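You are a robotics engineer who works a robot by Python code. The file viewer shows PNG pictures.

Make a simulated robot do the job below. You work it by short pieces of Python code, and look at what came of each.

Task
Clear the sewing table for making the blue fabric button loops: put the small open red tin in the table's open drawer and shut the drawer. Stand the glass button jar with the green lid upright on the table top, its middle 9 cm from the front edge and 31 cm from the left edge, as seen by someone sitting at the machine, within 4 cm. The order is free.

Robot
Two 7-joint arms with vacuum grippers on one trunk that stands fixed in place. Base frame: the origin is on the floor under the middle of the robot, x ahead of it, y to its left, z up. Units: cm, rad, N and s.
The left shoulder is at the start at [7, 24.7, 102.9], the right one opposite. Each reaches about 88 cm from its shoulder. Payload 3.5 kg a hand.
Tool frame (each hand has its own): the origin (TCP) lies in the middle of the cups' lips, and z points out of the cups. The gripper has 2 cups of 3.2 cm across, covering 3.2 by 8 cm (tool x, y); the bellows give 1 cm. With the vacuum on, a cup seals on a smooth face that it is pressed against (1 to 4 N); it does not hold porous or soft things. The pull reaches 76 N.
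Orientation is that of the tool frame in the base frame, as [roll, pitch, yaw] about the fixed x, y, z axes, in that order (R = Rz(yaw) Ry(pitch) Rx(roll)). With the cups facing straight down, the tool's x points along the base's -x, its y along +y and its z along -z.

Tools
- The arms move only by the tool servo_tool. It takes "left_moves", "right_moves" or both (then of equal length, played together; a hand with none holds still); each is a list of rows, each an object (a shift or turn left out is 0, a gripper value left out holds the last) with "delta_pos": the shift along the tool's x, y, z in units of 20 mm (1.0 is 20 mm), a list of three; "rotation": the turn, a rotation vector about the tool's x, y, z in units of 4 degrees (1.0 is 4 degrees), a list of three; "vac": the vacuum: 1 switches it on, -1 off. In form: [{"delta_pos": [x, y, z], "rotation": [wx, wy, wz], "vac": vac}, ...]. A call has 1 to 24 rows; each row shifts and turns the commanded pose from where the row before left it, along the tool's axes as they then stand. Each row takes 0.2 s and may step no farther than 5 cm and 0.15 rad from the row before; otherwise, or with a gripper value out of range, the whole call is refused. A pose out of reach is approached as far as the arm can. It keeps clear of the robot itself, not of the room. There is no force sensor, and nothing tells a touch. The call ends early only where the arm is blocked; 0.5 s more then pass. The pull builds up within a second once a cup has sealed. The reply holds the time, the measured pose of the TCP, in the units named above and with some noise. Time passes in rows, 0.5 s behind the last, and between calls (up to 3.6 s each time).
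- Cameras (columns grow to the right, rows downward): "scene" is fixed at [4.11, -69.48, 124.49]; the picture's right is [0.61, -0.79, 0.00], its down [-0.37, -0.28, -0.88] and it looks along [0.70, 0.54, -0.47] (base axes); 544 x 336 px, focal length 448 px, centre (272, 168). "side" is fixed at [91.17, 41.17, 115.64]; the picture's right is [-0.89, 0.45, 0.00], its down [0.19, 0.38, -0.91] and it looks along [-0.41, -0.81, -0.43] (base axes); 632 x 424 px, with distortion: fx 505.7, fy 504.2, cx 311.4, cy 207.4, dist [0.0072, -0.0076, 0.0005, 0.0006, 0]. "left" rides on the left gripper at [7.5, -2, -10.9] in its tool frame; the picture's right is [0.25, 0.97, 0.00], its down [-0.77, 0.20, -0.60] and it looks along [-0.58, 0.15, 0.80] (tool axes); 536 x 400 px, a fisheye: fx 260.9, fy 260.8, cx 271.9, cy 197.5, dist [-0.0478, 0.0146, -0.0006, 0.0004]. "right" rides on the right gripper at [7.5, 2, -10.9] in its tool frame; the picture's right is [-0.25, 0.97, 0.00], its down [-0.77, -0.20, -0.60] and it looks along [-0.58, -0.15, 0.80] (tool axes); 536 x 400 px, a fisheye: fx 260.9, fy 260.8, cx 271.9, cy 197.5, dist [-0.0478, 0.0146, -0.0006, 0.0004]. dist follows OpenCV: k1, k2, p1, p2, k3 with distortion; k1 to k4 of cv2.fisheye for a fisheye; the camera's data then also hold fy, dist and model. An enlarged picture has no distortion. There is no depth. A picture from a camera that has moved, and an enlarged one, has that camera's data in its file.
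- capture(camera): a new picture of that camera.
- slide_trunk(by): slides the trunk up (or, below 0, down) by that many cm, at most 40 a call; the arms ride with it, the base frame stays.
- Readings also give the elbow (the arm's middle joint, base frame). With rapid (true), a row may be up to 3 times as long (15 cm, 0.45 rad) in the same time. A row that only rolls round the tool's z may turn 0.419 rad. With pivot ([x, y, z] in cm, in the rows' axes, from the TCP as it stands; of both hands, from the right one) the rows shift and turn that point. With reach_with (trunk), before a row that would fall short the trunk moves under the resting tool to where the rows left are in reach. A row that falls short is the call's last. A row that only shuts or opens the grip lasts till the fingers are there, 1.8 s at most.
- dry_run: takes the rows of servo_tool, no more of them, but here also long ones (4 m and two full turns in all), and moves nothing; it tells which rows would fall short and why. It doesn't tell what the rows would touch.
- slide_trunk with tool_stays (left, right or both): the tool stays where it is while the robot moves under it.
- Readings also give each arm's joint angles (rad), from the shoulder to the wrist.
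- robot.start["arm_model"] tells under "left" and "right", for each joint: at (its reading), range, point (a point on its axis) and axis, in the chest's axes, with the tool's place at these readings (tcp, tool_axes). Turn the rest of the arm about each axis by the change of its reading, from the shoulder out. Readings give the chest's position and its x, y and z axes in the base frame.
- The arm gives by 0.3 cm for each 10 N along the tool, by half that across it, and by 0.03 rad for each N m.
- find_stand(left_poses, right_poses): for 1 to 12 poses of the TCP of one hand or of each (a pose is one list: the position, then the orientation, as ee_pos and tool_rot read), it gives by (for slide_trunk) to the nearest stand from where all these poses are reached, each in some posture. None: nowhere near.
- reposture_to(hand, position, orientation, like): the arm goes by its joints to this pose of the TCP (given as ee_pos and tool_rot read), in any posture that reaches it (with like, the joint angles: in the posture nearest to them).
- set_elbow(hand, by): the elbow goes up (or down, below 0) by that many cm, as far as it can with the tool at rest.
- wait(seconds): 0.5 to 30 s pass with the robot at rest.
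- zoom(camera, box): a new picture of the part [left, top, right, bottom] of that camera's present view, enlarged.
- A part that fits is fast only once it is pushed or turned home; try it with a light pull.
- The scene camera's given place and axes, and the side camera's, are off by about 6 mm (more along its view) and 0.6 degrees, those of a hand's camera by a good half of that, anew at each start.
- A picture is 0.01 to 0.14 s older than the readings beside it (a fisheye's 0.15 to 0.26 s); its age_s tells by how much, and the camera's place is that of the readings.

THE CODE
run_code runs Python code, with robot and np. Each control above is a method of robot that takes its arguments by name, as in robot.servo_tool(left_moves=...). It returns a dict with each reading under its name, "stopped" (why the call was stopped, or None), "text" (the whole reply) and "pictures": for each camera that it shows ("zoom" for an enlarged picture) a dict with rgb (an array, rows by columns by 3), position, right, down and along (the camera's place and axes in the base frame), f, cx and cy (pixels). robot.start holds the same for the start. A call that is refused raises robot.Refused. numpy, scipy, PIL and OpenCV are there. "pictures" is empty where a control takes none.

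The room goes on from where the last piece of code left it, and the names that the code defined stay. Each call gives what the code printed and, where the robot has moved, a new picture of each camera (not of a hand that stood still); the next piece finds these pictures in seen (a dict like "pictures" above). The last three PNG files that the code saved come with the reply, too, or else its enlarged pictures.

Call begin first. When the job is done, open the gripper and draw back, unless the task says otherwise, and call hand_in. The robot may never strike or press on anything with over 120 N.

Request:
begin()

```text
The code runs in /workdir/runs/start0.
time_s: 0.0
left_ee_pos: [52.74, 4.18, 105.98]
left_tool_rot: [-3.14, 0.0, -3.14]
left_joint angles: [2.688, -0.103, 0.576, 1.477, 0.45, -1.192, 0.141]
left_elbow: [24.97, 19.42, 133.58]
right_ee_pos: [34.6, -40.1, 98.73]
right_tool_rot: [-3.141, 0.0, 3.14]
right_joint angles: [2.96, -0.155, -0.731, 2.269, -0.346, -0.81, -0.457]
right_elbow: [15.6, -20.92, 137.55]
trunk travel left (down, up): [-52.5, 31.5]
chest position: [0.04, 0.01, 102.93]
chest axes: [[1.0, 0.0002, -0.0001], [-0.0002, 1.0, 0.0001], [0.0001, -0.0001, 1.0]]
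at 0 s; pictures: scene, right, left, side
```

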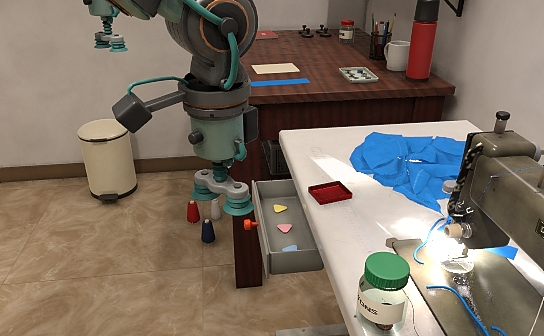

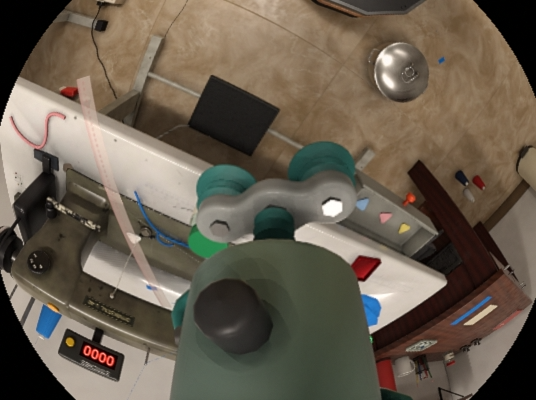

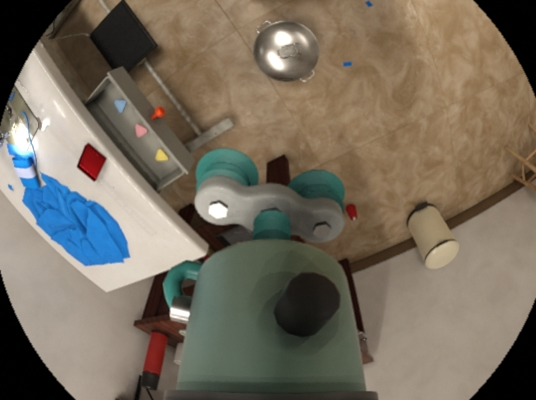

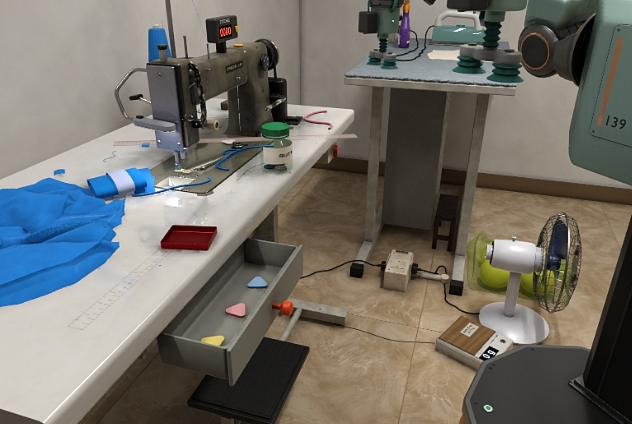

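```python
print(robot.start.keys())
for k,v in robot.start['pictures'].items():
    print(k,{a:(b if a!='rgb' else b.shape) for a,b in v.items()})
print(robot.start['arm_model'])
print(robot.start['text'])
z1=robot.zoom(camera='scene',box=[220,110,440,336])
z2=robot.zoom(camera='side',box=[130,190,330,400])
z3=robot.zoom(camera='side',box=[200,80,380,210])
print({a:(b if a!='rgb' else b.shape) for a,b in z1['pictures']['zoom'].items()})
```

```text
dict_keys(['stopped', 'text', 'time_s', 'left_ee_pos', 'left_tool_rot', 'left_joint angles', 'left_elbow', 'right_ee_pos', 'right_tool_rot', 'right_joint angles', 'right_elbow', 'trunk travel left (down, up)', 'chest position', 'chest axes', 'pictures', 'arm_model'])
scene {'position': array([  4.11, -69.48, 124.49]), 'right': array([ 0.6096, -0.7927,  0.    ]), 'down': array([-0.3701, -0.2846, -0.8843]), 'along': array([ 0.701 ,  0.5391, -0.4668]), 'f': 447.8, 'cx': 272.0, 'cy': 168.0, 'age_s': 0.045, 'rgb': (336, 544, 3)}
right {'position': array([ 26.98, -38.15, 109.7 ]), 'right': array([0.253 , 0.9674, 0.0013]), 'down': array([ 0.7707, -0.2024,  0.6042]), 'along': array([ 0.5848, -0.1519, -0.7969]), 'f': 260.9, 'cx': 271.9, 'cy': 197.5, 'fy': 260.8, 'dist': array([-0.0478,  0.0146, -0.0006,  0.0004]), 'model': 'fisheye', 'age_s': 0.21, 'rgb': (400, 536, 3)}
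left {'position': array([ 45.37,   2.09, 116.93]), 'right': array([-0.2534,  0.9674,  0.0015]), 'down': array([0.7705, 0.2009, 0.605 ]), 'along': array([ 0.585 ,  0.1544, -0.7962]), 'f': 260.9, 'cx': 271.9, 'cy': 197.5, 'fy': 260.8, 'dist': array([-0.0478,  0.0146, -0.0006,  0.0004]), 'model': 'fisheye', 'age_s': 0.242, 'rgb': (400, 536, 3)}
side {'position': array([ 91.17,  41.17, 115.64]), 'right': array([-0.8915,  0.4529,  0.    ]), 'down': array([ 0.1926,  0.3791, -0.9051]), 'along': array([-0.4099, -0.8069, -0.4252]), 'f': 505.7, 'cx': 311.4, 'cy': 207.4, 'fy': 504.2, 'dist': array([ 0.0072, -0.0076,  0.0005,  0.0006,  0.    ]), 'model': 'radial', 'age_s': 0.029, 'rgb': (424, 632, 3)}
{'left': {'at': [2.68781, -0.10332, 0.57578, 1.47707, 0.45082, -1.19241, 0.1412], 'range': [[-1.15192, 2.96706], [-0.40143, 2.56563], [-2.56563, 2.56563], [0.03491, 2.51327], [-1.46608, 1.46608], [-2.00713, 2.00713], [-3.00197, 3.00197]], 'point': [[6.99, 17.43, 0.01], [6.99, 24.68, 0.01], [11.66, 23.58, 9.59], [24.82, 19.32, 30.65], [45.6, 5.1, 25.02], [52.75, 4.08, 22.15], [52.75, 4.08, 16.65]], 'axis': [[0.0, -1.0, 0.0001], [-0.8989, 0.0, 0.4382], [-0.4359, 0.103, -0.8941], [0.5274, 0.8343, -0.161], [0.3657, -0.0519, 0.9293], [-0.1405, -0.9901, 0.0], [-0.0001, 0.0001, 1.0]], 'slides': [False, False, False, False, False, False, False], 'tcp': [52.75, 4.08, 3.15], 'tool_axes': [[-1.0, -0.0002, -0.0001], [-0.0002, 1.0, -0.0001], [0.0001, -0.0001, -1.0]]}, 'right': {'at': [2.96008, -0.15586, -0.73182, 2.26858, -0.34645, -0.80896, -0.45763], 'range': [[-1.15192, 2.96706], [-0.40143, 2.56563], [-2.56563, 2.56563], [0.03491, 2.51327], [-1.46608, 1.46608], [-2.00713, 2.00713], [-3.00197, 3.00197]], 'point': [[6.99, -17.41, 0.01], [6.99, -24.66, 0.01], [8.9, -23.0, 10.42], [15.69, -21.17, 34.62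], [29.4, -37.62, 20.25], [34.45, -40.11, 14.89], [34.45, -40.11, 9.39]], 'axis': [[0.0, -1.0, 0.0001], [0.9836, 0.0, -0.1805], [0.1783, 0.1553, 0.9717], [0.6364, 0.7349, -0.2342], [-0.6188, 0.3052, -0.7239], [-0.4423, -0.8969, 0.0], [0.0004, -0.0001, -1.0]], 'slides': [False, False, False, False, False, False, False], 'tcp': [34.45, -40.11, -4.11], 'tool_axes': [[-1.0, 0.0005, -0.0004], [0.0005, 1.0, -0.0001], [0.0004, -0.0001, -1.0]]}}
time_s: 0.0
left_ee_pos: [52.74, 4.18, 105.98]
left_tool_rot: [-3.14, 0.0, -3.14]
left_joint angles: [2.688, -0.103, 0.576, 1.477, 0.45, -1.192, 0.141]
left_elbow: [24.97, 19.42, 133.58]
right_ee_pos: [34.6, -40.1, 98.73]
right_tool_rot: [-3.141, 0.0, 3.14]
right_joint angles: [2.96, -0.155, -0.731, 2.269, -0.346, -0.81, -0.457]
right_elbow: [15.6, -20.92, 137.55]
trunk travel left (down, up): [-52.5, 31.5]
chest position: [0.04, 0.01, 102.93]
chest axes: [[1.0, 0.0002, -0.0001], [-0.0002, 1.0, 0.0001], [0.0001, -0.0001, 1.0]]
{'position': array([  4.11, -69.48, 124.49]), 'right': array([ 0.6096, -0.7927,  0.    ]), 'down': array([-0.3701, -0.2846, -0.8843]), 'along': array([ 0.701 ,  0.5391, -0.4668]), 'f': 665.8, 'cx': 185.8, 'cy': 86.2, 'age_s': 0.045, 'rgb': (336, 544, 3)}
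at 0 s; pictures: 002_zoom.png, 003_zoom.png, 004_zoom.png
```

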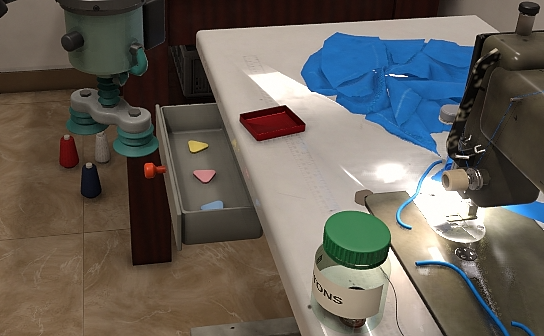

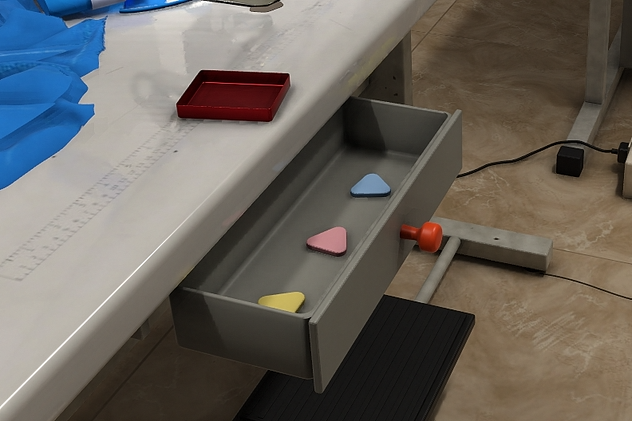

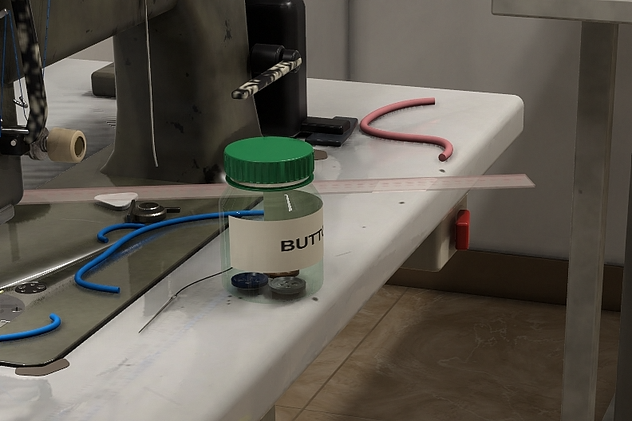

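```python
import cv2
from PIL import Image
from scipy.spatial.transform import Rotation as Rot
np.set_printoptions(precision=2,suppress=True,linewidth=150)
def ray(p,u,v):
    fx=p['f'];fy=p.get('fy',fx)
    K=np.array([[fx,0,p['cx']],[0,fy,p['cy']],[0,0,1.]])
    pt=np.array([[[u,v]]],float)
    m=p.get('model')
    if m=='fisheye':
        x=(u-p['cx'])/fx;y=(v-p['cy'])/fy;rd=np.hypot(x,y);th=rd;k=p['dist']
        for i in range(20):
            f=th*(1+k[0]*th**2+k[1]*th**4+k[2]*th**6+k[3]*th**8)-rd
            df=1+3*k[0]*th**2+5*k[1]*th**4+7*k[2]*th**6+9*k[3]*th**8
            th-=f/df
        d=np.array([x/rd*np.sin(th),y/rd*np.sin(th),np.cos(th)]) if rd>1e-9 else np.array([0,0,1.])
    elif m=='radial':
        q=cv2.undistortPoints(pt,K,np.array(p['dist']))[0,0];d=np.array([q[0],q[1],1])
    else:
        d=np.array([(u-p['cx'])/fx,(v-p['cy'])/fy,1])
    w=d[0]*np.array(p['right'])+d[1]*np.array(p['down'])+d[2]*np.array(p['along'])
    return np.array(p['position'],float),w/np.linalg.norm(w)
def onz(p,u,v,z):
    o,d=ray(p,u,v);return o+d*(z-o[2])/d[2]
def tri(*obs):
    A=np.zeros((3,3));b=np.zeros(3);R=[]
    for p,u,v in obs:
        o,d=ray(p,u,v);M=np.eye(3)-np.outer(d,d);A+=M;b+=M@o;R.append((o,M))
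    X=np.linalg.solve(A,b)
    return X,[round(float(np.linalg.norm(M@(X-o))),2) for o,M in R]
def proj(p,X):
    X=np.array(X,float)-p['position'];c=np.array([X@p['right'],X@p['down'],X@p['along']])
    fx=p['f'];fy=p.get('fy',fx);m=p.get('model')
    if m=='fisheye':
        r=np.hypot(c[0],c[1]);th=np.arctan2(r,c[2]);k=p['dist']
        rd=th*(1+k[0]*th**2+k[1]*th**4+k[2]*th**6+k[3]*th**8)
        return np.array([p['cx']+fx*rd*c[0]/r,p['cy']+fy*rd*c[1]/r])
    x,y=c[0]/c[2],c[1]/c[2]
    if m=='radial':
        k=p['dist'];r2=x*x+y*y;s=1+k[0]*r2+k[1]*r2*r2+k[4]*r2**3
        x,y=x*s+2*k[2]*x*y+k[3]*(r2+2*x*x),y*s+k[2]*(r2+2*y*y)+2*k[3]*x*y
    return np.array([p['cx']+fx*x,p['cy']+fy*y])
def Z(cam,box,name=None):
    p=robot.zoom(camera=cam,box=box)['pictures']['zoom']
    if name: Image.fromarray(p['rgb']).save(name+'.png')
    return p
P0=robot.start['pictures']
s1=z1['pictures']['zoom'];d1=z2['pictures']['zoom'];d2=z3['pictures']['zoom']
print('lid',tri((s1,357,230),(d2,269,150)))
print('knob',tri((s1,149,171),(d1,431,236)))
print('pink',tri((s1,205,175),(d1,328,240)))
print('yellow',tri((s1,198,146),(d1,283,300)))
print('blue',tri((s1,213,206),(d1,371,184)))
# tin rim corners
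print('tin',tri((s1,239,114),(d1,273,109)),tri((s1,285,105),(d1,177,104)),tri((s1,305,124),(d1,201,70)),tri((s1,257,135),(d1,290,73)))
a=Z('scene',[290,165,380,220],'a');b=Z('side',[150,210,240,270],'b');c=Z('scene',[330,235,440,336],'c')
```

```text
lid (array([ 50.88, -53.49,  85.73]), [0.69, 0.69])
knob (array([ 64.97, -16.84,  68.44]), [0.81, 0.81])
pink (array([ 71.47, -22.26,  66.55]), [0.86, 0.86])
yellow (array([ 76.88, -16.81,  66.72]), [0.76, 0.76])
blue (array([ 65.72, -27.76,  66.88]), [0.8, 0.8])
tin (array([ 74.08, -25.92,  77.21]), [0.71, 0.71]) (array([ 80.48, -29.73,  77.26]), [0.8, 0.8]) (array([ 77.51, -34.63,  77.25]), [0.8, 0.8]) (array([ 71.06, -30.94,  77.21]), [0.84, 0.84])
at 0 s; pictures: a.png, b.png, c.png
```

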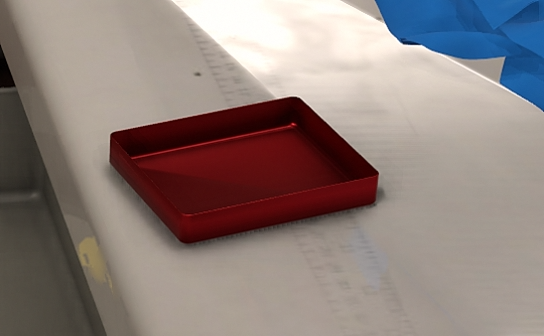

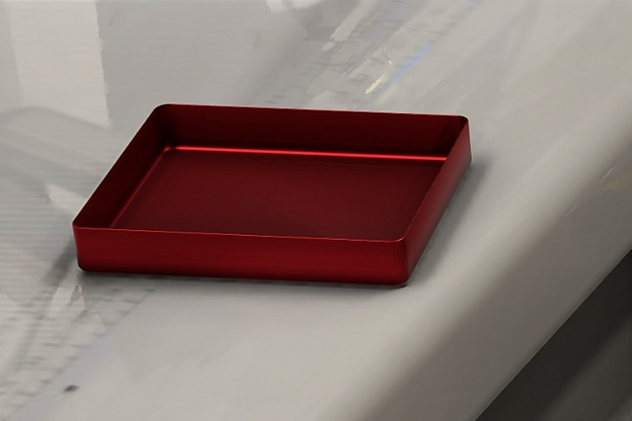

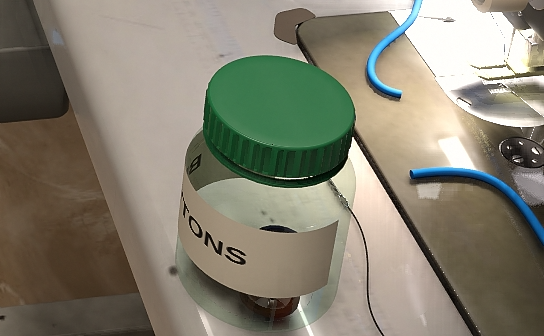

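```python
for k in P0:
    Image.fromarray(P0[k]['rgb']).resize((P0[k]['rgb'].shape[1]*2,P0[k]['rgb'].shape[0]*2),Image.LANCZOS).save(k+'0.png')
zt=76
print('scene FL',onz(P0['scene'],281,130,zt),'BL',onz(P0['scene'],467,120,zt),'front',onz(P0['scene'],352,330,zt))
print('left FL',onz(P0['left'],208,247,zt),'BL',onz(P0['left'],108,291,zt),'front',onz(P0['left'],60,75,zt))
print('right FL',onz(P0['right'],446,283,zt),'front',onz(P0['right'],20,82,zt),onz(P0['right'],200,168,zt))
print('side FR',onz(P0['side'],354,110,zt),'front',onz(P0['side'],50,415,zt))
print('tin', tri((P0['left'],92,162),(P0['right'],367,268)))
a=Z('left',[0,40,260,300],'a');b=Z('right',[300,150,500,330],'b');c=Z('scene',[240,100,544,240],'c')
```

```text
scene FL [96.28 -1.74 76.  ] BL [135.25 -40.23  76.  ] front [ 45.78 -51.33  76.  ]
left FL [93.79 -1.05 76.  ] BL [133.97 -38.62  76.  ] front [ 56.68 -37.96  76.  ]
right FL [96.89 -1.48 76.  ] front [ 13.84 -82.94  76.  ] [ 43.38 -53.84  76.  ]
side FR [  8.5  -92.14  76.  ] front [97.62 -2.84 76.  ]
tin (array([ 74.97, -29.14,  77.18]), [0.07, 0.07])
at 0 s; pictures: a.png, b.png, c.png
```

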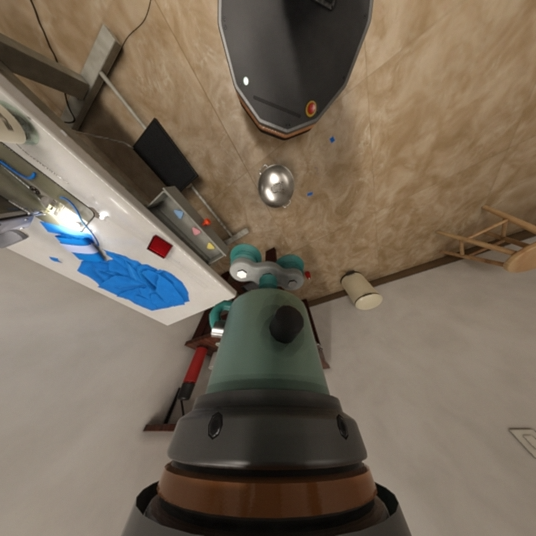

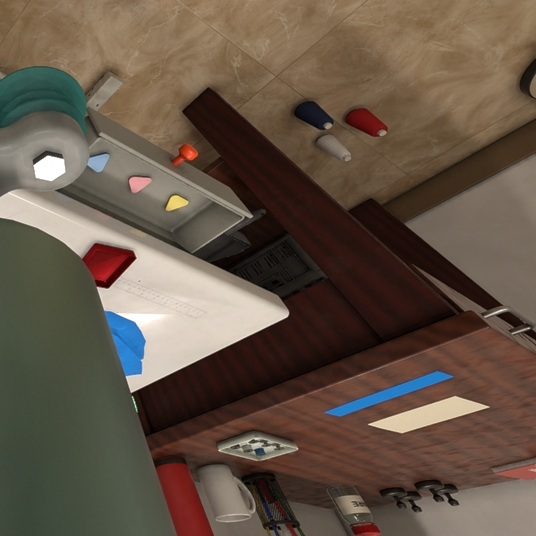

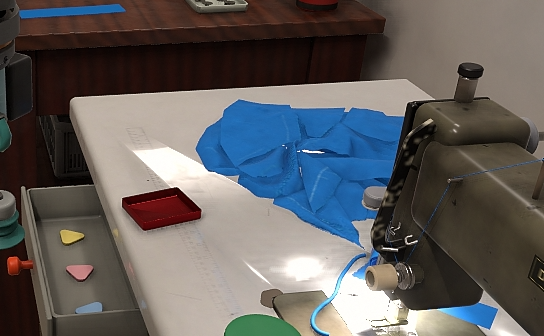

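```python
S=dict(robot.start)
def upd(r):
    for k,v in r.items():
        if k not in('pictures','text'): S[k]=v
    return r
def cur(h):
    return np.array(S[h+'_ee_pos'],float),Rot.from_euler('xyz',S[h+'_tool_rot'])
def Rd(yaw_deg,tilt=0,tdir=0):
    # cups down, yaw about base z from the start orientation; tilt: tool z leans toward azimuth tdir
    R=Rot.from_euler('z',yaw_deg,degrees=True)*Rot.from_matrix(np.diag([-1.,1,-1]))
    a=np.radians(tdir);ax=np.array([np.sin(a),-np.cos(a),0])
    return Rot.from_rotvec(ax*np.radians(tilt))*R
def rows(p0,R0,p1,R1,step=3.0,astep=0.12,n=None):
    p1=np.array(p1,float)
    rv=(R0.inv()*R1).as_rotvec()
    if n is None: n=max(1,int(np.ceil(max(np.linalg.norm(p1-p0)/step,np.linalg.norm(rv)/astep))))
    out=[];R=R0
    for i in range(n):
        out.append({'delta_pos':[float(x) for x in R.inv().apply((p1-p0)/n)/2],'rotation':[float(x) for x in np.degrees(rv/n)/4]})
        R=R*Rot.from_rotvec(rv/n)
    return out
def show(h='right'):
    print(S['time_s'],h,S[h+'_ee_pos'],S[h+'_tool_rot'],'q',S[h+'_joint angles'],'elb',S[h+'_elbow'],'chest',S['chest position'],'stopped',S.get('stopped'))
def move(h,p,R=None,step=3.0,astep=0.12,quiet=False,**kw):
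    p0,R0=cur(h)
    if R is None:R=R0
    rs=rows(p0,R0,p,R,step,astep)
    for i in range(0,len(rs),24):
        r=upd(robot.servo_tool(**{h+'_moves':rs[i:i+24]},**kw))
        if r['stopped']: print('STOP',r['stopped']);break
    if not quiet: show(h)
    return r
def pose(p,R): return [float(x) for x in p]+[float(x) for x in R.as_euler('xyz')]
def dry(h,p,R):
    p0,R0=cur(h)
    r=robot.dry_run(**{h+'_moves':rows(p0,R0,p,R,4.9,0.145)});print(r['text']);return r
print(Rd(0,10,0).as_matrix()[:,2])
for x in [72,74,75,76,77,78,80]:
    for yaw in [0,90]:
        try:
            r=robot.find_stand(right_poses=[pose([x,-30,86],Rd(yaw))]);print(x,yaw,r['text'])
        except Exception as e: print(e)
dry('right',[58,-25,98],Rd(0))
```

```text
[ 0.17  0.   -0.98]
72 0 by: 0.0
72 90 by: 0.0
74 0 by: None
74 90 by: None
75 0 by: None
75 90 by: None
76 0 by: None
76 90 by: None
77 0 by: None
77 90 by: None
78 0 by: None
78 90 by: None
80 0 by: None
80 90 by: None
every row is in reach
at 0 s; pictures: scene, side
```

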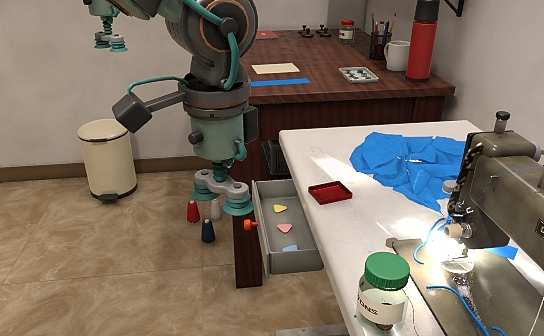

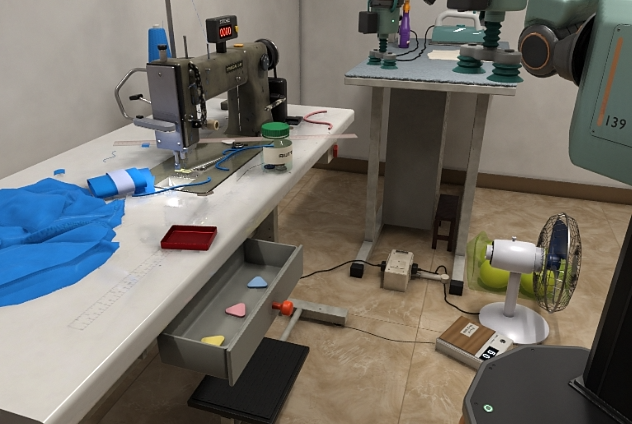

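```python
AM=robot.start['arm_model']
def fk(h,q,chest=None):
    m=AM[h];R=np.eye(3);t=np.zeros(3);pts=[]
    for i in range(7):
        p=np.array(m['point'][i]);a=np.array(m['axis'][i]);a=a/np.linalg.norm(a)
        pts.append(R@p+t)
        Ri=Rot.from_rotvec(a*(q[i]-m['at'][i])).as_matrix()
        t=R@(p-Ri@p)+t;R=R@Ri
    c=np.array(S['chest position'] if chest is None else chest)
    return R@np.array(m['tcp'])+t+c,R@np.array(m['tool_axes']).T,np.array(pts)+c
q=list(AM['right']['at'])
for e in [0.035,0.1,0.2,0.3,0.4,0.5,0.6,0.7,0.8]:
    q[3]=e;p,R,pts=fk('right',q);print(e,np.linalg.norm(pts[5]-pts[1]))
r=move('right',[57,-24,95],Rd(0))
```

```text
0.035 68.78429693085248
0.1 68.91099869571767
0.2 68.9642277056111
0.3 68.84561792134201
0.4 68.55546858459931
0.5 68.09451179726148
0.6 67.46391088390554
0.7 66.66525780280837
0.8 65.70056963028843
2.6 right [56.79, -23.98, 95.03] [-3.141, 0.0, 3.14] q [2.573, -0.141, -0.201, 1.655, -0.37, -0.909, 0.201] elb [28.84, -20.2, 131.06] chest [0.0, -0.0, 102.93] stopped None
at 3 s; pictures: scene, right, side
```

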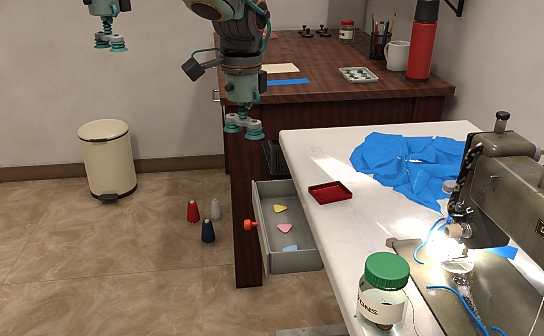

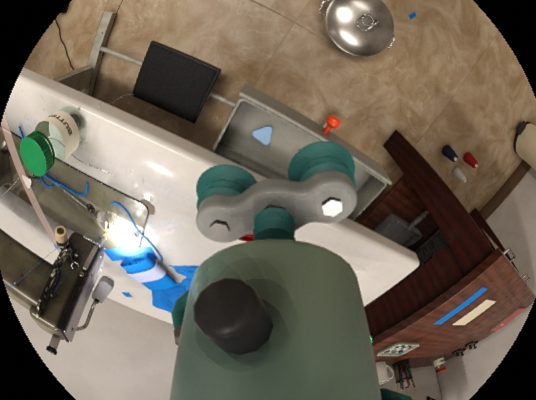

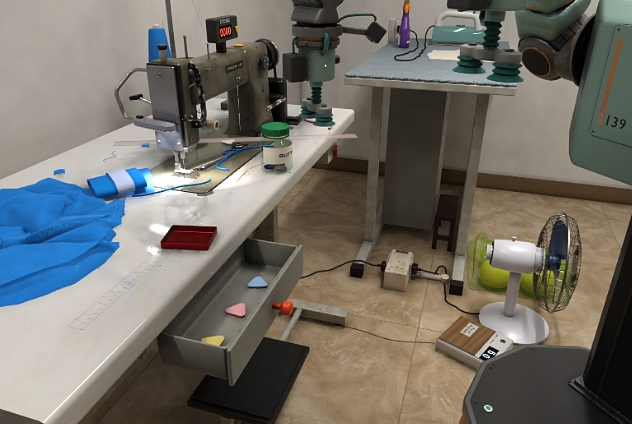

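```python
V={}
V['r1']=seen['right'];V['sc1']=seen['scene'];V['sd1']=seen['side']
gz1=Z('scene',[170,40,300,150],'a');gz2=Z('side',[270,10,400,140],'b')
r=move('right',[74,-26,93],Rd(0,12,0))
V['r2']=robot.capture(camera='right')['pictures']['right']
V['r2z']=Z('right',[170,20,400,200],'c')
```

```text
4.3 right [74.2, -25.98, 92.93] [3.14, 0.206, 3.138] q [2.171, -0.021, -0.168, 0.967, -0.298, -0.983, 0.208] elb [38.33, -24.4, 120.67] chest [0.08, -0.0, 102.93] stopped None
at 4 s; pictures: scene, right, side, a.png, b.png, c.png
```

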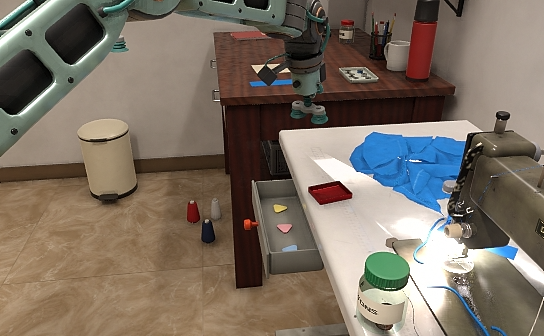

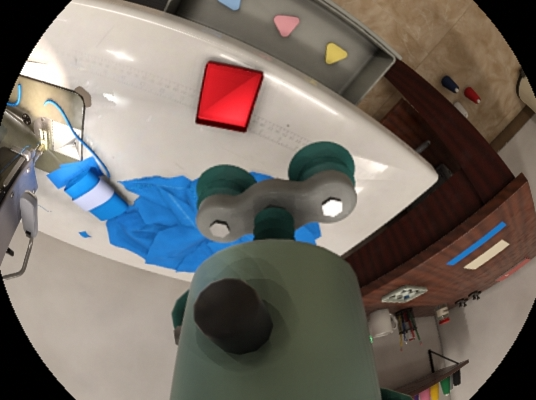

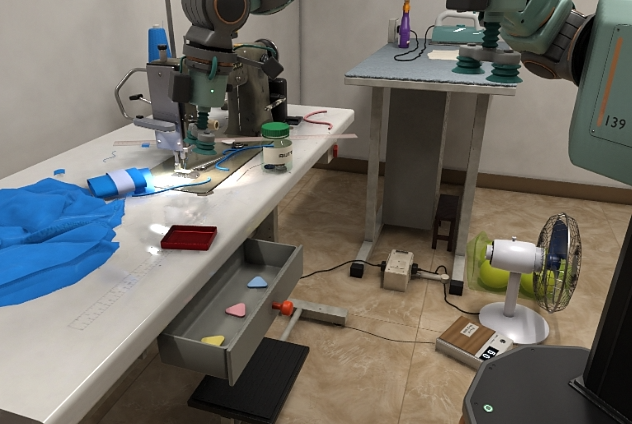

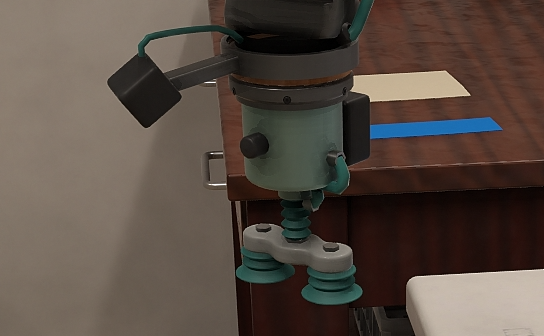

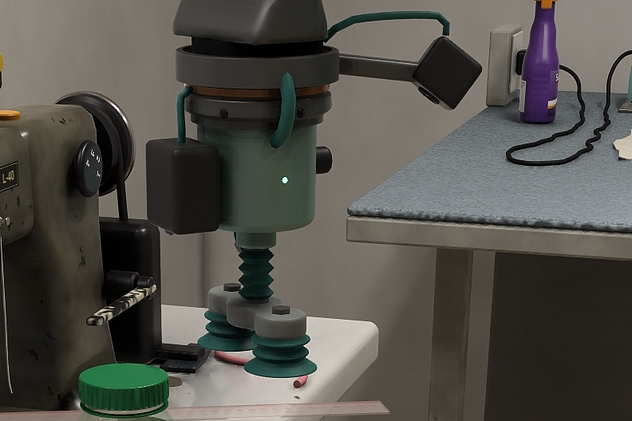

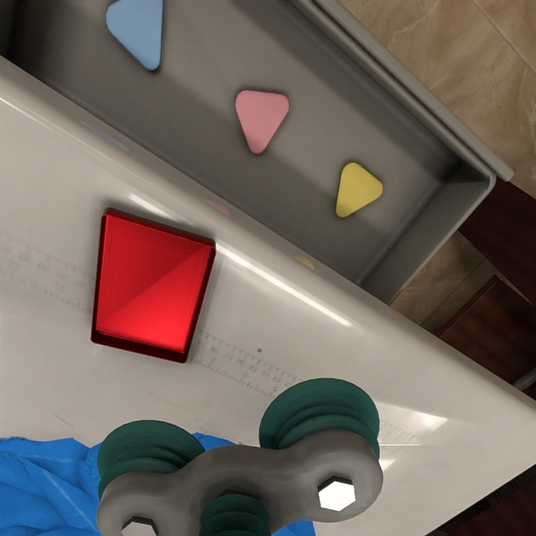

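```python
r=move('right',[68,-14,90],Rd(0,5,0))
robot.wait(seconds=0.5)
V['r3']=robot.capture(camera='right')['pictures']['right']
V['r3z']=Z('right',[60,20,340,230],'a')
r=move('right',[68,-36,90],Rd(0,5,0))
robot.wait(seconds=0.5)
V['r4']=robot.capture(camera='right')['pictures']['right']
V['r4z']=Z('right',[240,20,470,200],'b')
```

```text
6.4 right [67.6, -14.09, 90.21] [-3.139, 0.091, -3.138] q [2.269, -0.204, -0.042, 1.213, -0.251, -0.942, 0.344] elb [35.91, -17.54, 122.89] chest [0.04, 0.01, 102.93] stopped None
8.9 right [68.18, -35.95, 89.88] [3.135, 0.083, -3.134] q [2.224, 0.096, -0.283, 1.157, -0.344, -0.963, 0.045] elb [37.02, -28.76, 121.86] chest [0.06, -0.03, 102.93] stopped None
at 9 s; pictures: scene, right, side, a.png, b.png
```

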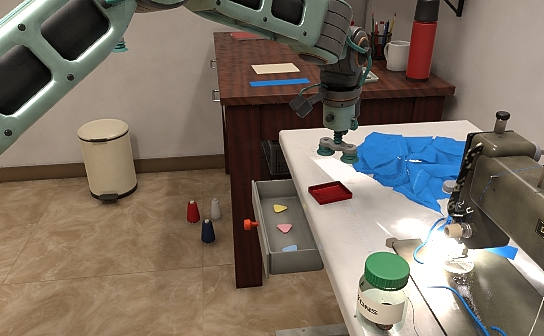

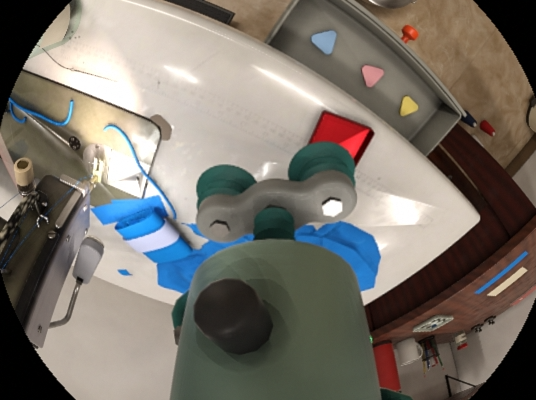

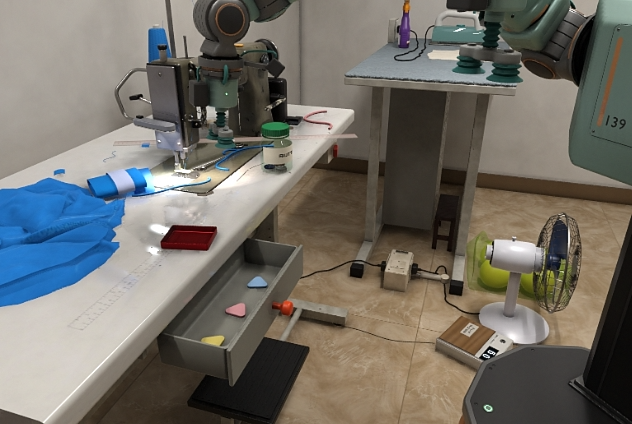

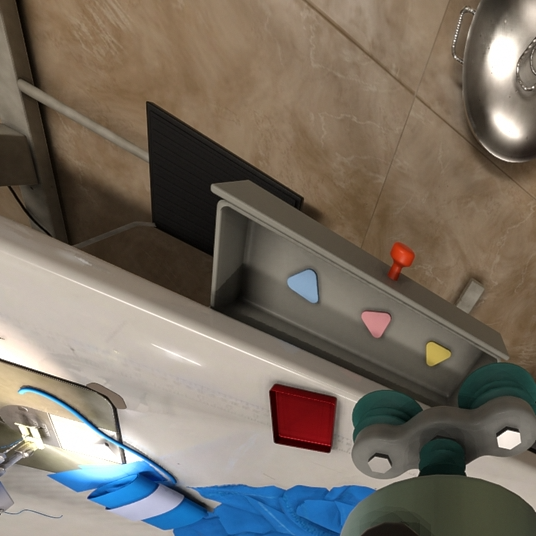

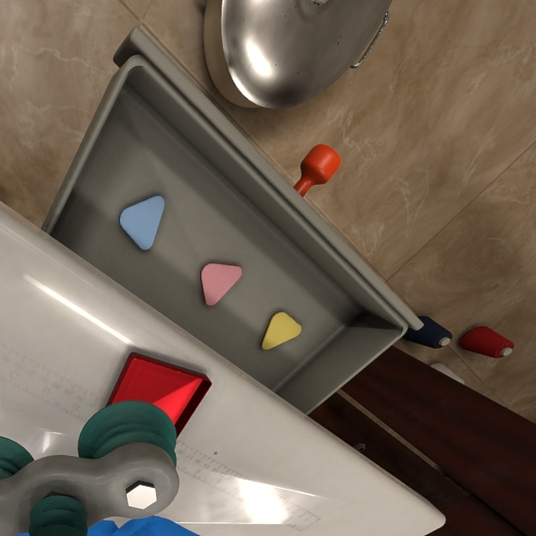

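```python
A,B,C=V['r2z'],V['r3z'],V['r4z']
F={}
def T(n,*o):
    X,e=tri(*o);F[n]=X;print(n,X,e)
T('pink',(A,261,115),(B,376,322),(C,219,281))
T('yellow',(A,357,188),(B,437,353),(C,280,329))
T('blue',(A,140,29),(B,304,285),(C,144,220))
T('knob',(B,402,254),(C,321,163))
T('dot',(A,259.5,350.5),(C,215,453))
T('tinA',(A,216,240),(B,337,396),(C,212,378))
T('tinB',(A,105,208),(B,271,384),(C,130,352))
T('tinC',(A,91,343),(B,274,443))
T('tinD',(A,186,363),(B,331,452))
T('drR',(B,219,201),(C,131,56))
T('drL',(A,494,180),(C,406,327))
T('frontL',(A,511,182),(C,421,329),(B,509,361))
T('FL',(C,445,521),(V['r2'],439,179),(V['r1'],419,261))
```

```text
pink [ 70.95 -21.84  66.96] [0.25, 0.12, 0.16]
yellow [ 76.7  -16.06  66.6 ] [0.27, 0.09, 0.23]
blue [ 65.34 -27.59  67.02] [0.45, 0.2, 0.29]
knob [ 64.61 -16.45  69.08] [0.07, 0.07]
dot [ 81.61 -24.84  75.88] [0.17, 0.17]
tinA [ 73.7  -25.69  76.7 ] [0.22, 0.25, 0.1]
tinB [ 70.68 -30.9   76.6 ] [0.32, 0.18, 0.19]
tinC [ 77.14 -34.76  77.46] [0.19, 0.19]
tinD [ 80.31 -29.72  77.19] [0.16, 0.16]
drR [ 57.25 -28.5   71.7 ] [0.08, 0.08]
drL [77.07 -8.48 70.8 ] [0.28, 0.28]
frontL [77.   -8.04 71.78] [0.3, 0.28, 0.07]
FL [97.82 -0.66 75.35] [0.12, 0.47, 0.51]
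at 9 s; pictures: none, as the robot has not moved
```

```python
U=np.array([1,1,0])/2**.5;W=np.array([1,-1,0])/2**.5
def uv(X): X=np.array(X);return np.array([X@U,X@W,X[2]])
def xyz(u,v,z): return u*U+v*W+np.array([0,0,z])
def projN(p,X):
    X=X-p['position'];c=np.stack([X@p['right'],X@p['down'],X@p['along']],-1)
    fx=p['f'];fy=p.get('fy',fx);m=p.get('model')
    if m=='fisheye':
        r=np.hypot(c[...,0],c[...,1])+1e-9;th=np.arctan2(r,c[...,2]);k=p['dist']
        rd=th*(1+k[0]*th**2+k[1]*th**4+k[2]*th**6+k[3]*th**8)
        return p['cx']+fx*rd*c[...,0]/r,p['cy']+fy*rd*c[...,1]/r
    x,y=c[...,0]/c[...,2],c[...,1]/c[...,2]
    if m=='radial':
        k=p['dist'];r2=x*x+y*y;s=1+k[0]*r2+k[1]*r2*r2+k[4]*r2**3
        x,y=x*s+2*k[2]*x*y+k[3]*(r2+2*x*x),y*s+k[2]*(r2+2*y*y)+2*k[3]*x*y
    return p['cx']+fx*x,p['cy']+fy*y
def ortho(p,z,u0,u1,v0,v1,s=24,grid=2):
    # as seen by the sitter: left (u high) at picture left, back (v high) at top
    us=u1-np.arange(int((u1-u0)*s))/s;vs=v1-np.arange(int((v1-v0)*s))/s
    uu,vv=np.meshgrid(us,vs);X=uu[...,None]*U+vv[...,None]*W+np.array([0,0,z])
    a,b=projN(p,X);im=cv2.remap(np.ascontiguousarray(p['rgb']),a.astype('f4'),b.astype('f4'),cv2.INTER_CUBIC)
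    if grid:
        for u in range(int(np.ceil(u0/grid))*grid,int(u1)+1,grid):
            x=int((u1-u)*s);cv2.line(im,(x,0),(x,8),(0,255,255),1);cv2.putText(im,str(u),(x-8,20),0,0.35,(0,255,255),1)
            for v in range(int(np.ceil(v0/grid))*grid,int(v1)+1,grid):
                cv2.circle(im,(x,int((v1-v)*s)),1,(0,255,255),-1)
        for v in range(int(np.ceil(v0/grid))*grid,int(v1)+1,grid):
            y=int((v1-v)*s);cv2.putText(im,str(v),(2,y+4),0,0.35,(0,255,255),1)
    return im
def save(n,*ims,ax=0): Image.fromarray(np.concatenate(ims,ax)).save(n+'.png')
save('a',ortho(B,66.4,16,52,56,74),ortho(C,66.4,16,52,56,74))
b=Z('side',[145,290,255,395],'b');c=Z('scene',[235,170,345,285],'c')
```

```text
at 9 s; pictures: a.png, b.png, c.png
```

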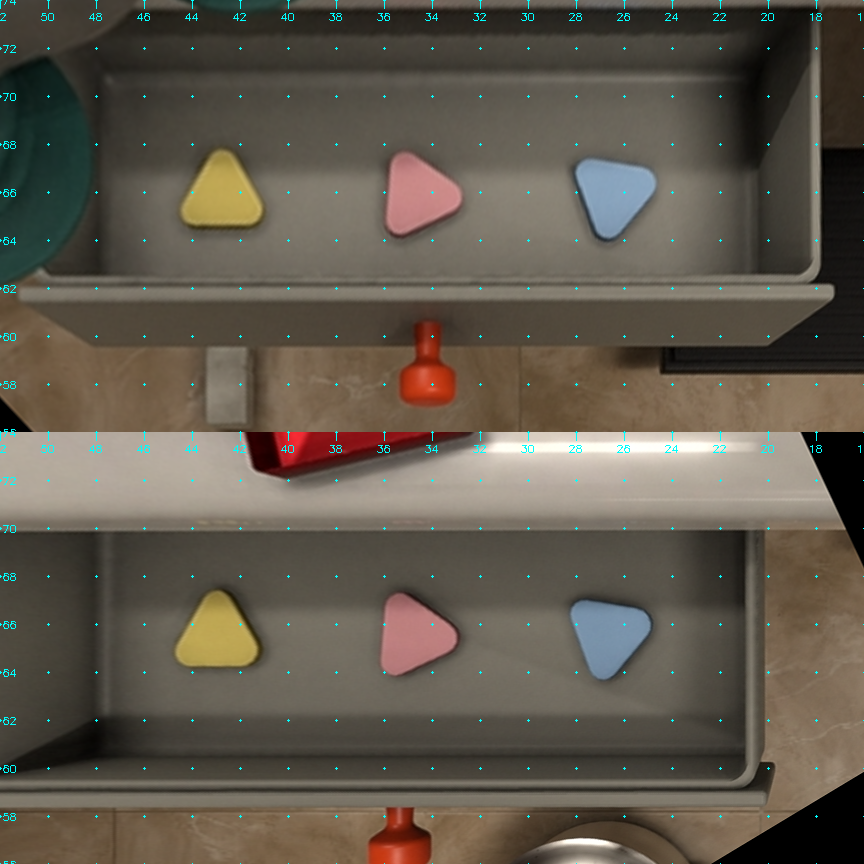

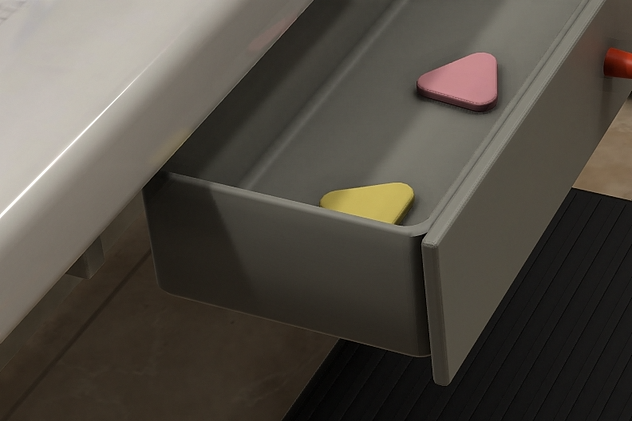

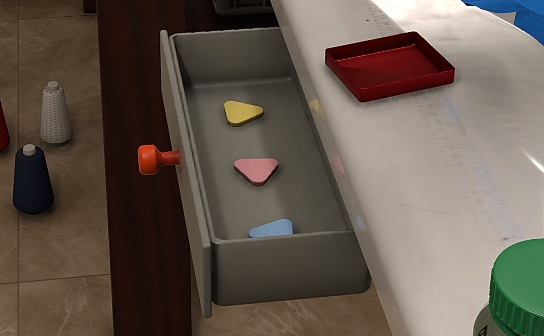

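```python
save('a',ortho(V['r2z'],75.8,26,50,66,84,s=32))
save('b',ortho(V['r2'],75.8,20,74,64,96,s=16),ortho(V['r4'],75.8,20,74,64,96,s=16))
for x in [72,72.5,73,73.5,74]:
    r=robot.find_stand(right_poses=[pose([x,-30,85],Rd(0))]);print(x,r['text'])
r=dry('right',[78,-30,86],Rd(0))
r=dry('right',[78,-30,86],Rd(0,12,0))
```

```text
72 by: 0.0
72.5 by: 0.0
73 by: None
73.5 by: None
74 by: None
right hand would fall short: row 3 (row 3: the arm is stretched; short by 2.0 cm and 0.017 rad; no clear posture reaches the last pose from here; it does with the tool turned by [0.0, -0.524, 0.0] rad about the base axes; with reach_with the robot looks for a place from which the rows are in reach)
every row is in reach
at 9 s; pictures: scene, side, a.png, b.png
```

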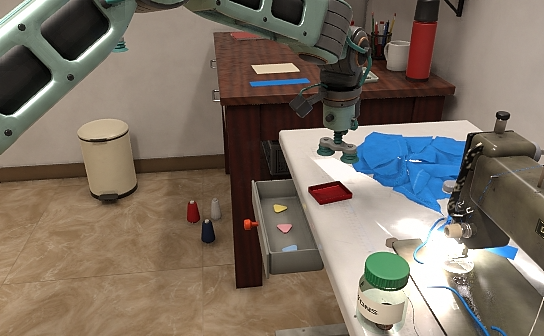

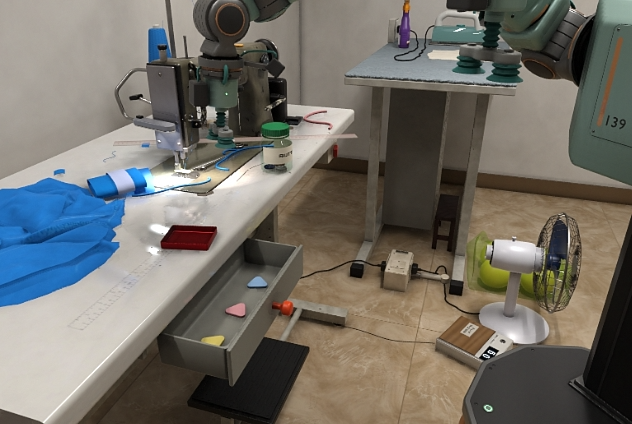

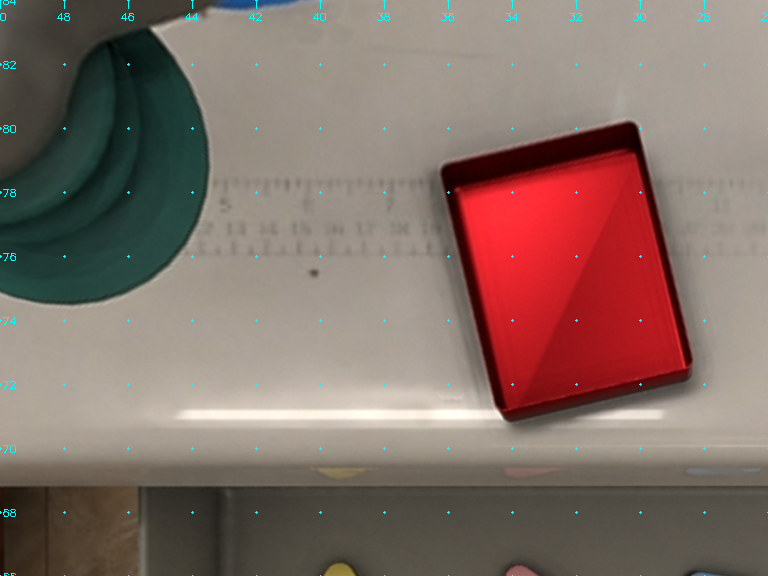

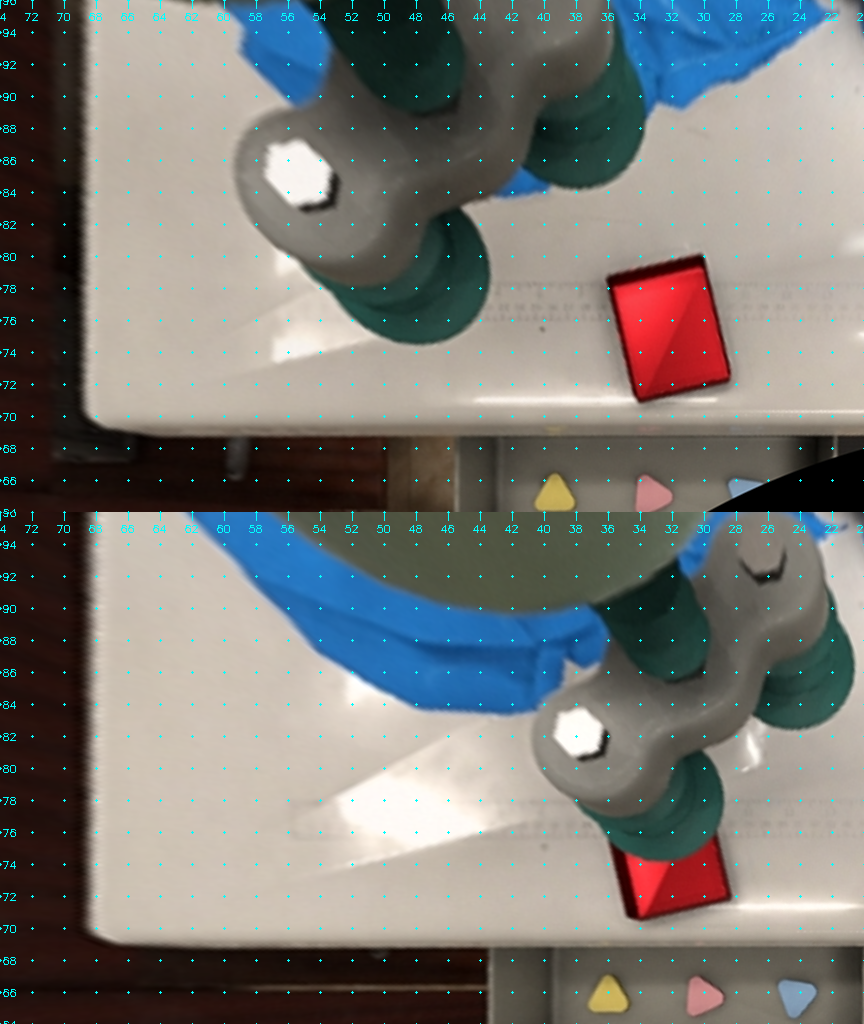

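```python
r=move('right',xyz(29,63.5,92),Rd(-45))
r=upd(robot.slide_trunk(by=-8));show()
r=move('right',xyz(29,63.5,82),Rd(-45))
upd(robot.wait(seconds=0.5));show()
V['r5']=robot.capture(camera='right')['pictures']['right']
V['r5z']=Z('right',[130,20,420,240],'a')
```

```text
11.2 right [65.66, -24.26, 91.93] [3.14, 0.004, 2.347] q [2.325, -0.003, 0.012, 1.283, 0.019, -1.038, 0.787] elb [35.21, -24.47, 125.01] chest [0.04, 0.01, 102.93] stopped None
12.7 right [65.63, -24.27, 83.87] [3.14, 0.003, 2.35] q [2.323, -0.016, -0.021, 1.283, -0.047, -1.037, 0.829] elb [35.36, -23.82, 116.93] chest [-0.04, 0.06, 94.9] stopped None
13.4 right [65.25, -24.6, 82.03] [-3.142, 0.003, 2.35] q [2.306, -0.014, -0.024, 1.312, -0.047, -0.991, 0.826] elb [35.46, -24.09, 116.7] chest [-0.08, -0.14, 95.06] stopped None
13.9 right [65.23, -24.6, 82.05] [-3.142, 0.003, 2.35] q [2.306, -0.014, -0.024, 1.312, -0.047, -0.991, 0.826] elb [35.57, -24.09, 116.95] chest [-0.1, -0.14, 95.06] stopped None
at 14 s; pictures: scene, right, left, side, a.png
```

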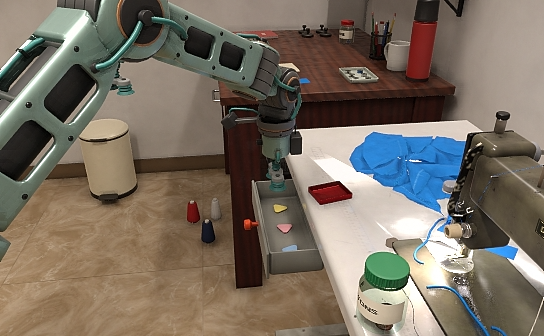

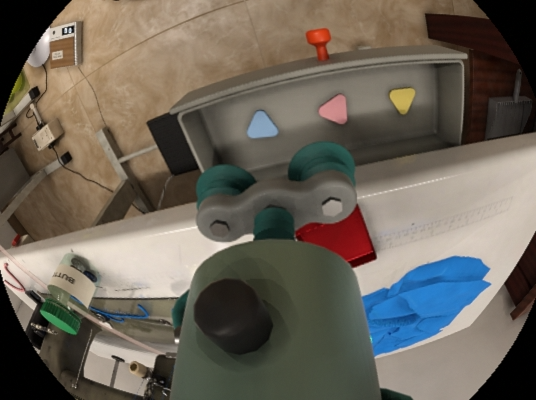

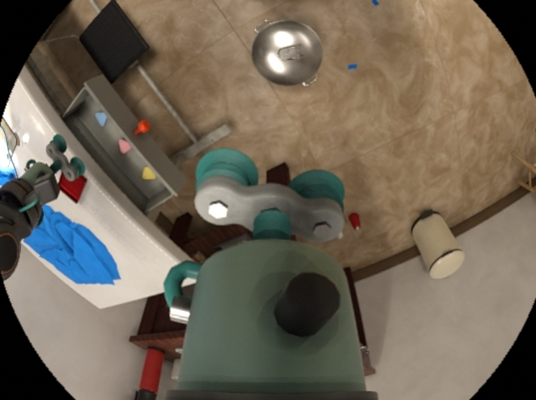

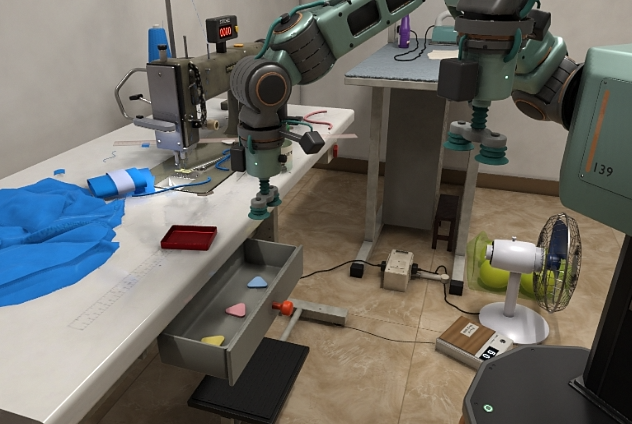

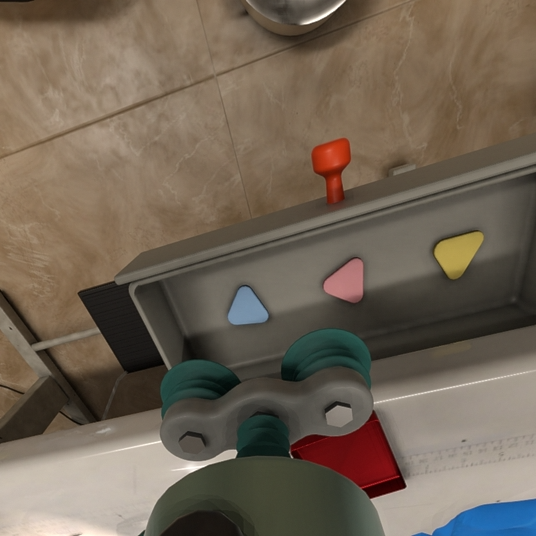

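```python
from scipy.optimize import least_squares
def blob(p,u,v,tol=22,rad=45):
    im=cv2.GaussianBlur(np.ascontiguousarray(p['rgb']),(3,3),0);lab=cv2.cvtColor(im,cv2.COLOR_RGB2LAB).astype(float)
    c=np.median(lab[int(v)-2:int(v)+3,int(u)-2:int(u)+3].reshape(-1,3),0)
    d=np.linalg.norm((lab-c)*[0.45,1,1],axis=2)<tol*0.62
    n,l=cv2.connectedComponents(d.astype('u1'));m=l==l[int(v),int(u)]
    ys,xs=np.nonzero(m);k=np.hypot(xs-u,ys-v)<rad
    return xs[k].mean(),ys[k].mean(),k.sum()
E=V['r5z']
views={'A':(A,'right'),'B':(B,'right'),'C':(C,'right'),'E':(E,'right'),'s1':(s1,'scene'),'d1':(d1,'side'),'sc':(c,'scene'),'d2':(d2,'side'),'gz1':(gz1,'scene'),'gz2':(gz2,'side')}
obs=[]
def ob(n,vw,u,v,s=1.0): obs.append((n,vw,u,v,s))
for n,L in {'pink':[('A',261,115),('B',376,322),('C',219,281),('E',347,282),('d1',328,240),('sc',256,169)],'yellow':[('A',357,188),('B',437,353),('C',280,329),('E',458,251),('sc',242,111)],'blue':[('B',304,285),('C',144,220),('E',247,308),('d1',371,184)]}.items():
    for vw,u,v in L:
        x,y,k=blob(views[vw][0],u,v);print(n,vw,round(x,1),round(y,1),k);ob(n,vw,x,y,0.7)
for n,L in {'tinA':[('A',216,240),('B',337,396),('C',212,378),('E',374,410),('d1',273,109),('s1',239,114),('sc',325,51)],'tinB':[('A',105,208),('B',271,384),('C',130,352),('d1',290,73),('s1',257,135),('sc',361,86)],'tinC':[('A',91,343),('B',274,443),('d1',201,70),('s1',305,124),('sc',455,67)],'tinD':[('A',186,363),('B',331,452),('E',406,488),('d1',177,104),('s1',285,105),('sc',416,32)],'dot':[('A',259.5,350.5),('C',215,453),('E',464,441),('d1',176,151)],'knob':[('B',402,254),('C',321,163),('E',331,156),('d1',431,236),('sc',149,160)],'drR':[('B',219,201),('C',131,56),('E',130,284),('d1',448,113)]}.items():
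    for vw,u,v in L: ob(n,vw,u,v,1.5)
fixed={}
tcp1=np.array([56.79,-23.98,95.03])
fixed['cupL1']=tcp1+[0,2.4,0];fixed['cupR1']=tcp1+[0,-2.4,0]
ob('cupL1','gz1',265,271,2);ob('cupR1','gz1',332,292,2);ob('cupL1','gz2',281,367,2);ob('cupR1','gz2',232,341,3)
def corr(p,x):
    M=np.array([p['right'],p['down'],p['along']]).T
    uu,ss,vt=np.linalg.svd(M);M=uu@vt
    M2=M@Rot.from_rotvec(x[:3]).as_matrix();q=dict(p)
    q['position']=p['position']+M@x[3:6];q['right'],q['down'],q['along']=M2.T
    return q
def BA():
    global CAL,PT,VN
    names=sorted({o[0] for o in obs if o[0] not in fixed});hv=[k for k in views if views[k][1]=='right']
    X0=[tri(*[(views[o[1]][0],o[2],o[3]) for o in obs if o[0]==n])[0] for n in names]
    def unpack(x):
        cal={'right':x[:6],'scene':x[6:12],'side':x[12:18]};vn={k:x[18+6*i:24+6*i] for i,k in enumerate(hv)}
        pt=dict(zip(names,x[18+6*len(hv):].reshape(-1,3)));pt.update(fixed);return cal,vn,pt
    def res(x):
        cal,vn,pt=unpack(x);r=[]
        cams={k:corr(p,cal[c]+vn.get(k,0)) for k,(p,c) in views.items()}
        for n,vw,u,v,s in obs: r+=list((proj(cams[vw],pt[n])-[u,v])/s)
        r+=list(cal['right']/([0.005]*3+[0.25]*3))
        for c in['scene','side']: r+=list(cal[c]/([0.008]*3+[0.5,0.5,0.9]))
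        for k in hv: r+=list(vn[k]/([0.002]*3+[0.08]*3))
        return np.array(r)
    s=least_squares(res,np.r_[np.zeros(18+6*len(hv)),np.ravel(X0)],loss='soft_l1')
    CAL,VN,PT=unpack(s.x);print('cost',s.cost,len(s.fun))
    for k in CAL: print(k,np.degrees(CAL[k][:3]),CAL[k][3:])
    for n in names: print(n,PT[n],uv(PT[n]))
    r=s.fun[:2*len(obs)].reshape(-1,2)
    print([(o[0],o[1],e.round(1)) for o,e in zip(obs,r) if np.abs(e).max()>2])
BA()
```

```text
pink A 260.3 115.2 2088
pink B 375.5 321.8 472
pink C 218.7 279.8 1027
pink E 346.2 281.0 1074
pink d1 330.8 239.5 639
pink sc 255.8 167.8 659
yellow A 356.8 188.0 1410
yellow B 435.7 353.3 334
yellow C 281.2 329.4 717
yellow E 457.6 251.6 1201
yellow sc 239.4 111.2 493
blue B 304.2 284.8 615
blue C 143.1 220.5 1437
blue E 246.4 308.5 976
blue d1 370.8 184.8 499
cost 32.19628874426759 154
right [-0.09 -0.08 -0.11] [0.08 0.37 0.67]
scene [0.31 0.24 0.13] [0.42 0.01 0.51]
side [-0.13  0.27 -0.  ] [0.05 0.32 0.06]
blue [ 66.01 -27.83  66.66] [26.99 66.35 66.66]
dot [ 81.94 -25.13  76.08] [40.17 75.71 76.08]
drR [ 58.08 -28.66  71.21] [20.8  61.33 71.21]
knob [ 65.51 -16.59  68.53] [34.59 58.05 68.53]
pink [ 71.64 -22.07  66.65] [35.05 66.26 66.65]
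tinA [ 74.24 -25.95  77.  ] [34.15 70.85 77.  ]
tinB [ 71.28 -30.9   77.09] [28.56 72.25 77.09]
tinC [ 77.68 -34.82  77.28] [30.31 79.54 77.28]
tinD [ 80.72 -29.87  77.22] [35.96 78.2  77.22]
yellow [ 77.3  -16.33  66.64] [43.12 66.21 66.64]
[('tinA', 'B', array([-2.1,  2.5])), ('tinA', 'E', array([0.2, 2. ])), ('tinB', 'C', array([3.3, 1.6])), ('tinB', 'sc', array([-1. ,  2.4]))]
at 14 s; pictures: none, as the robot has not moved
```

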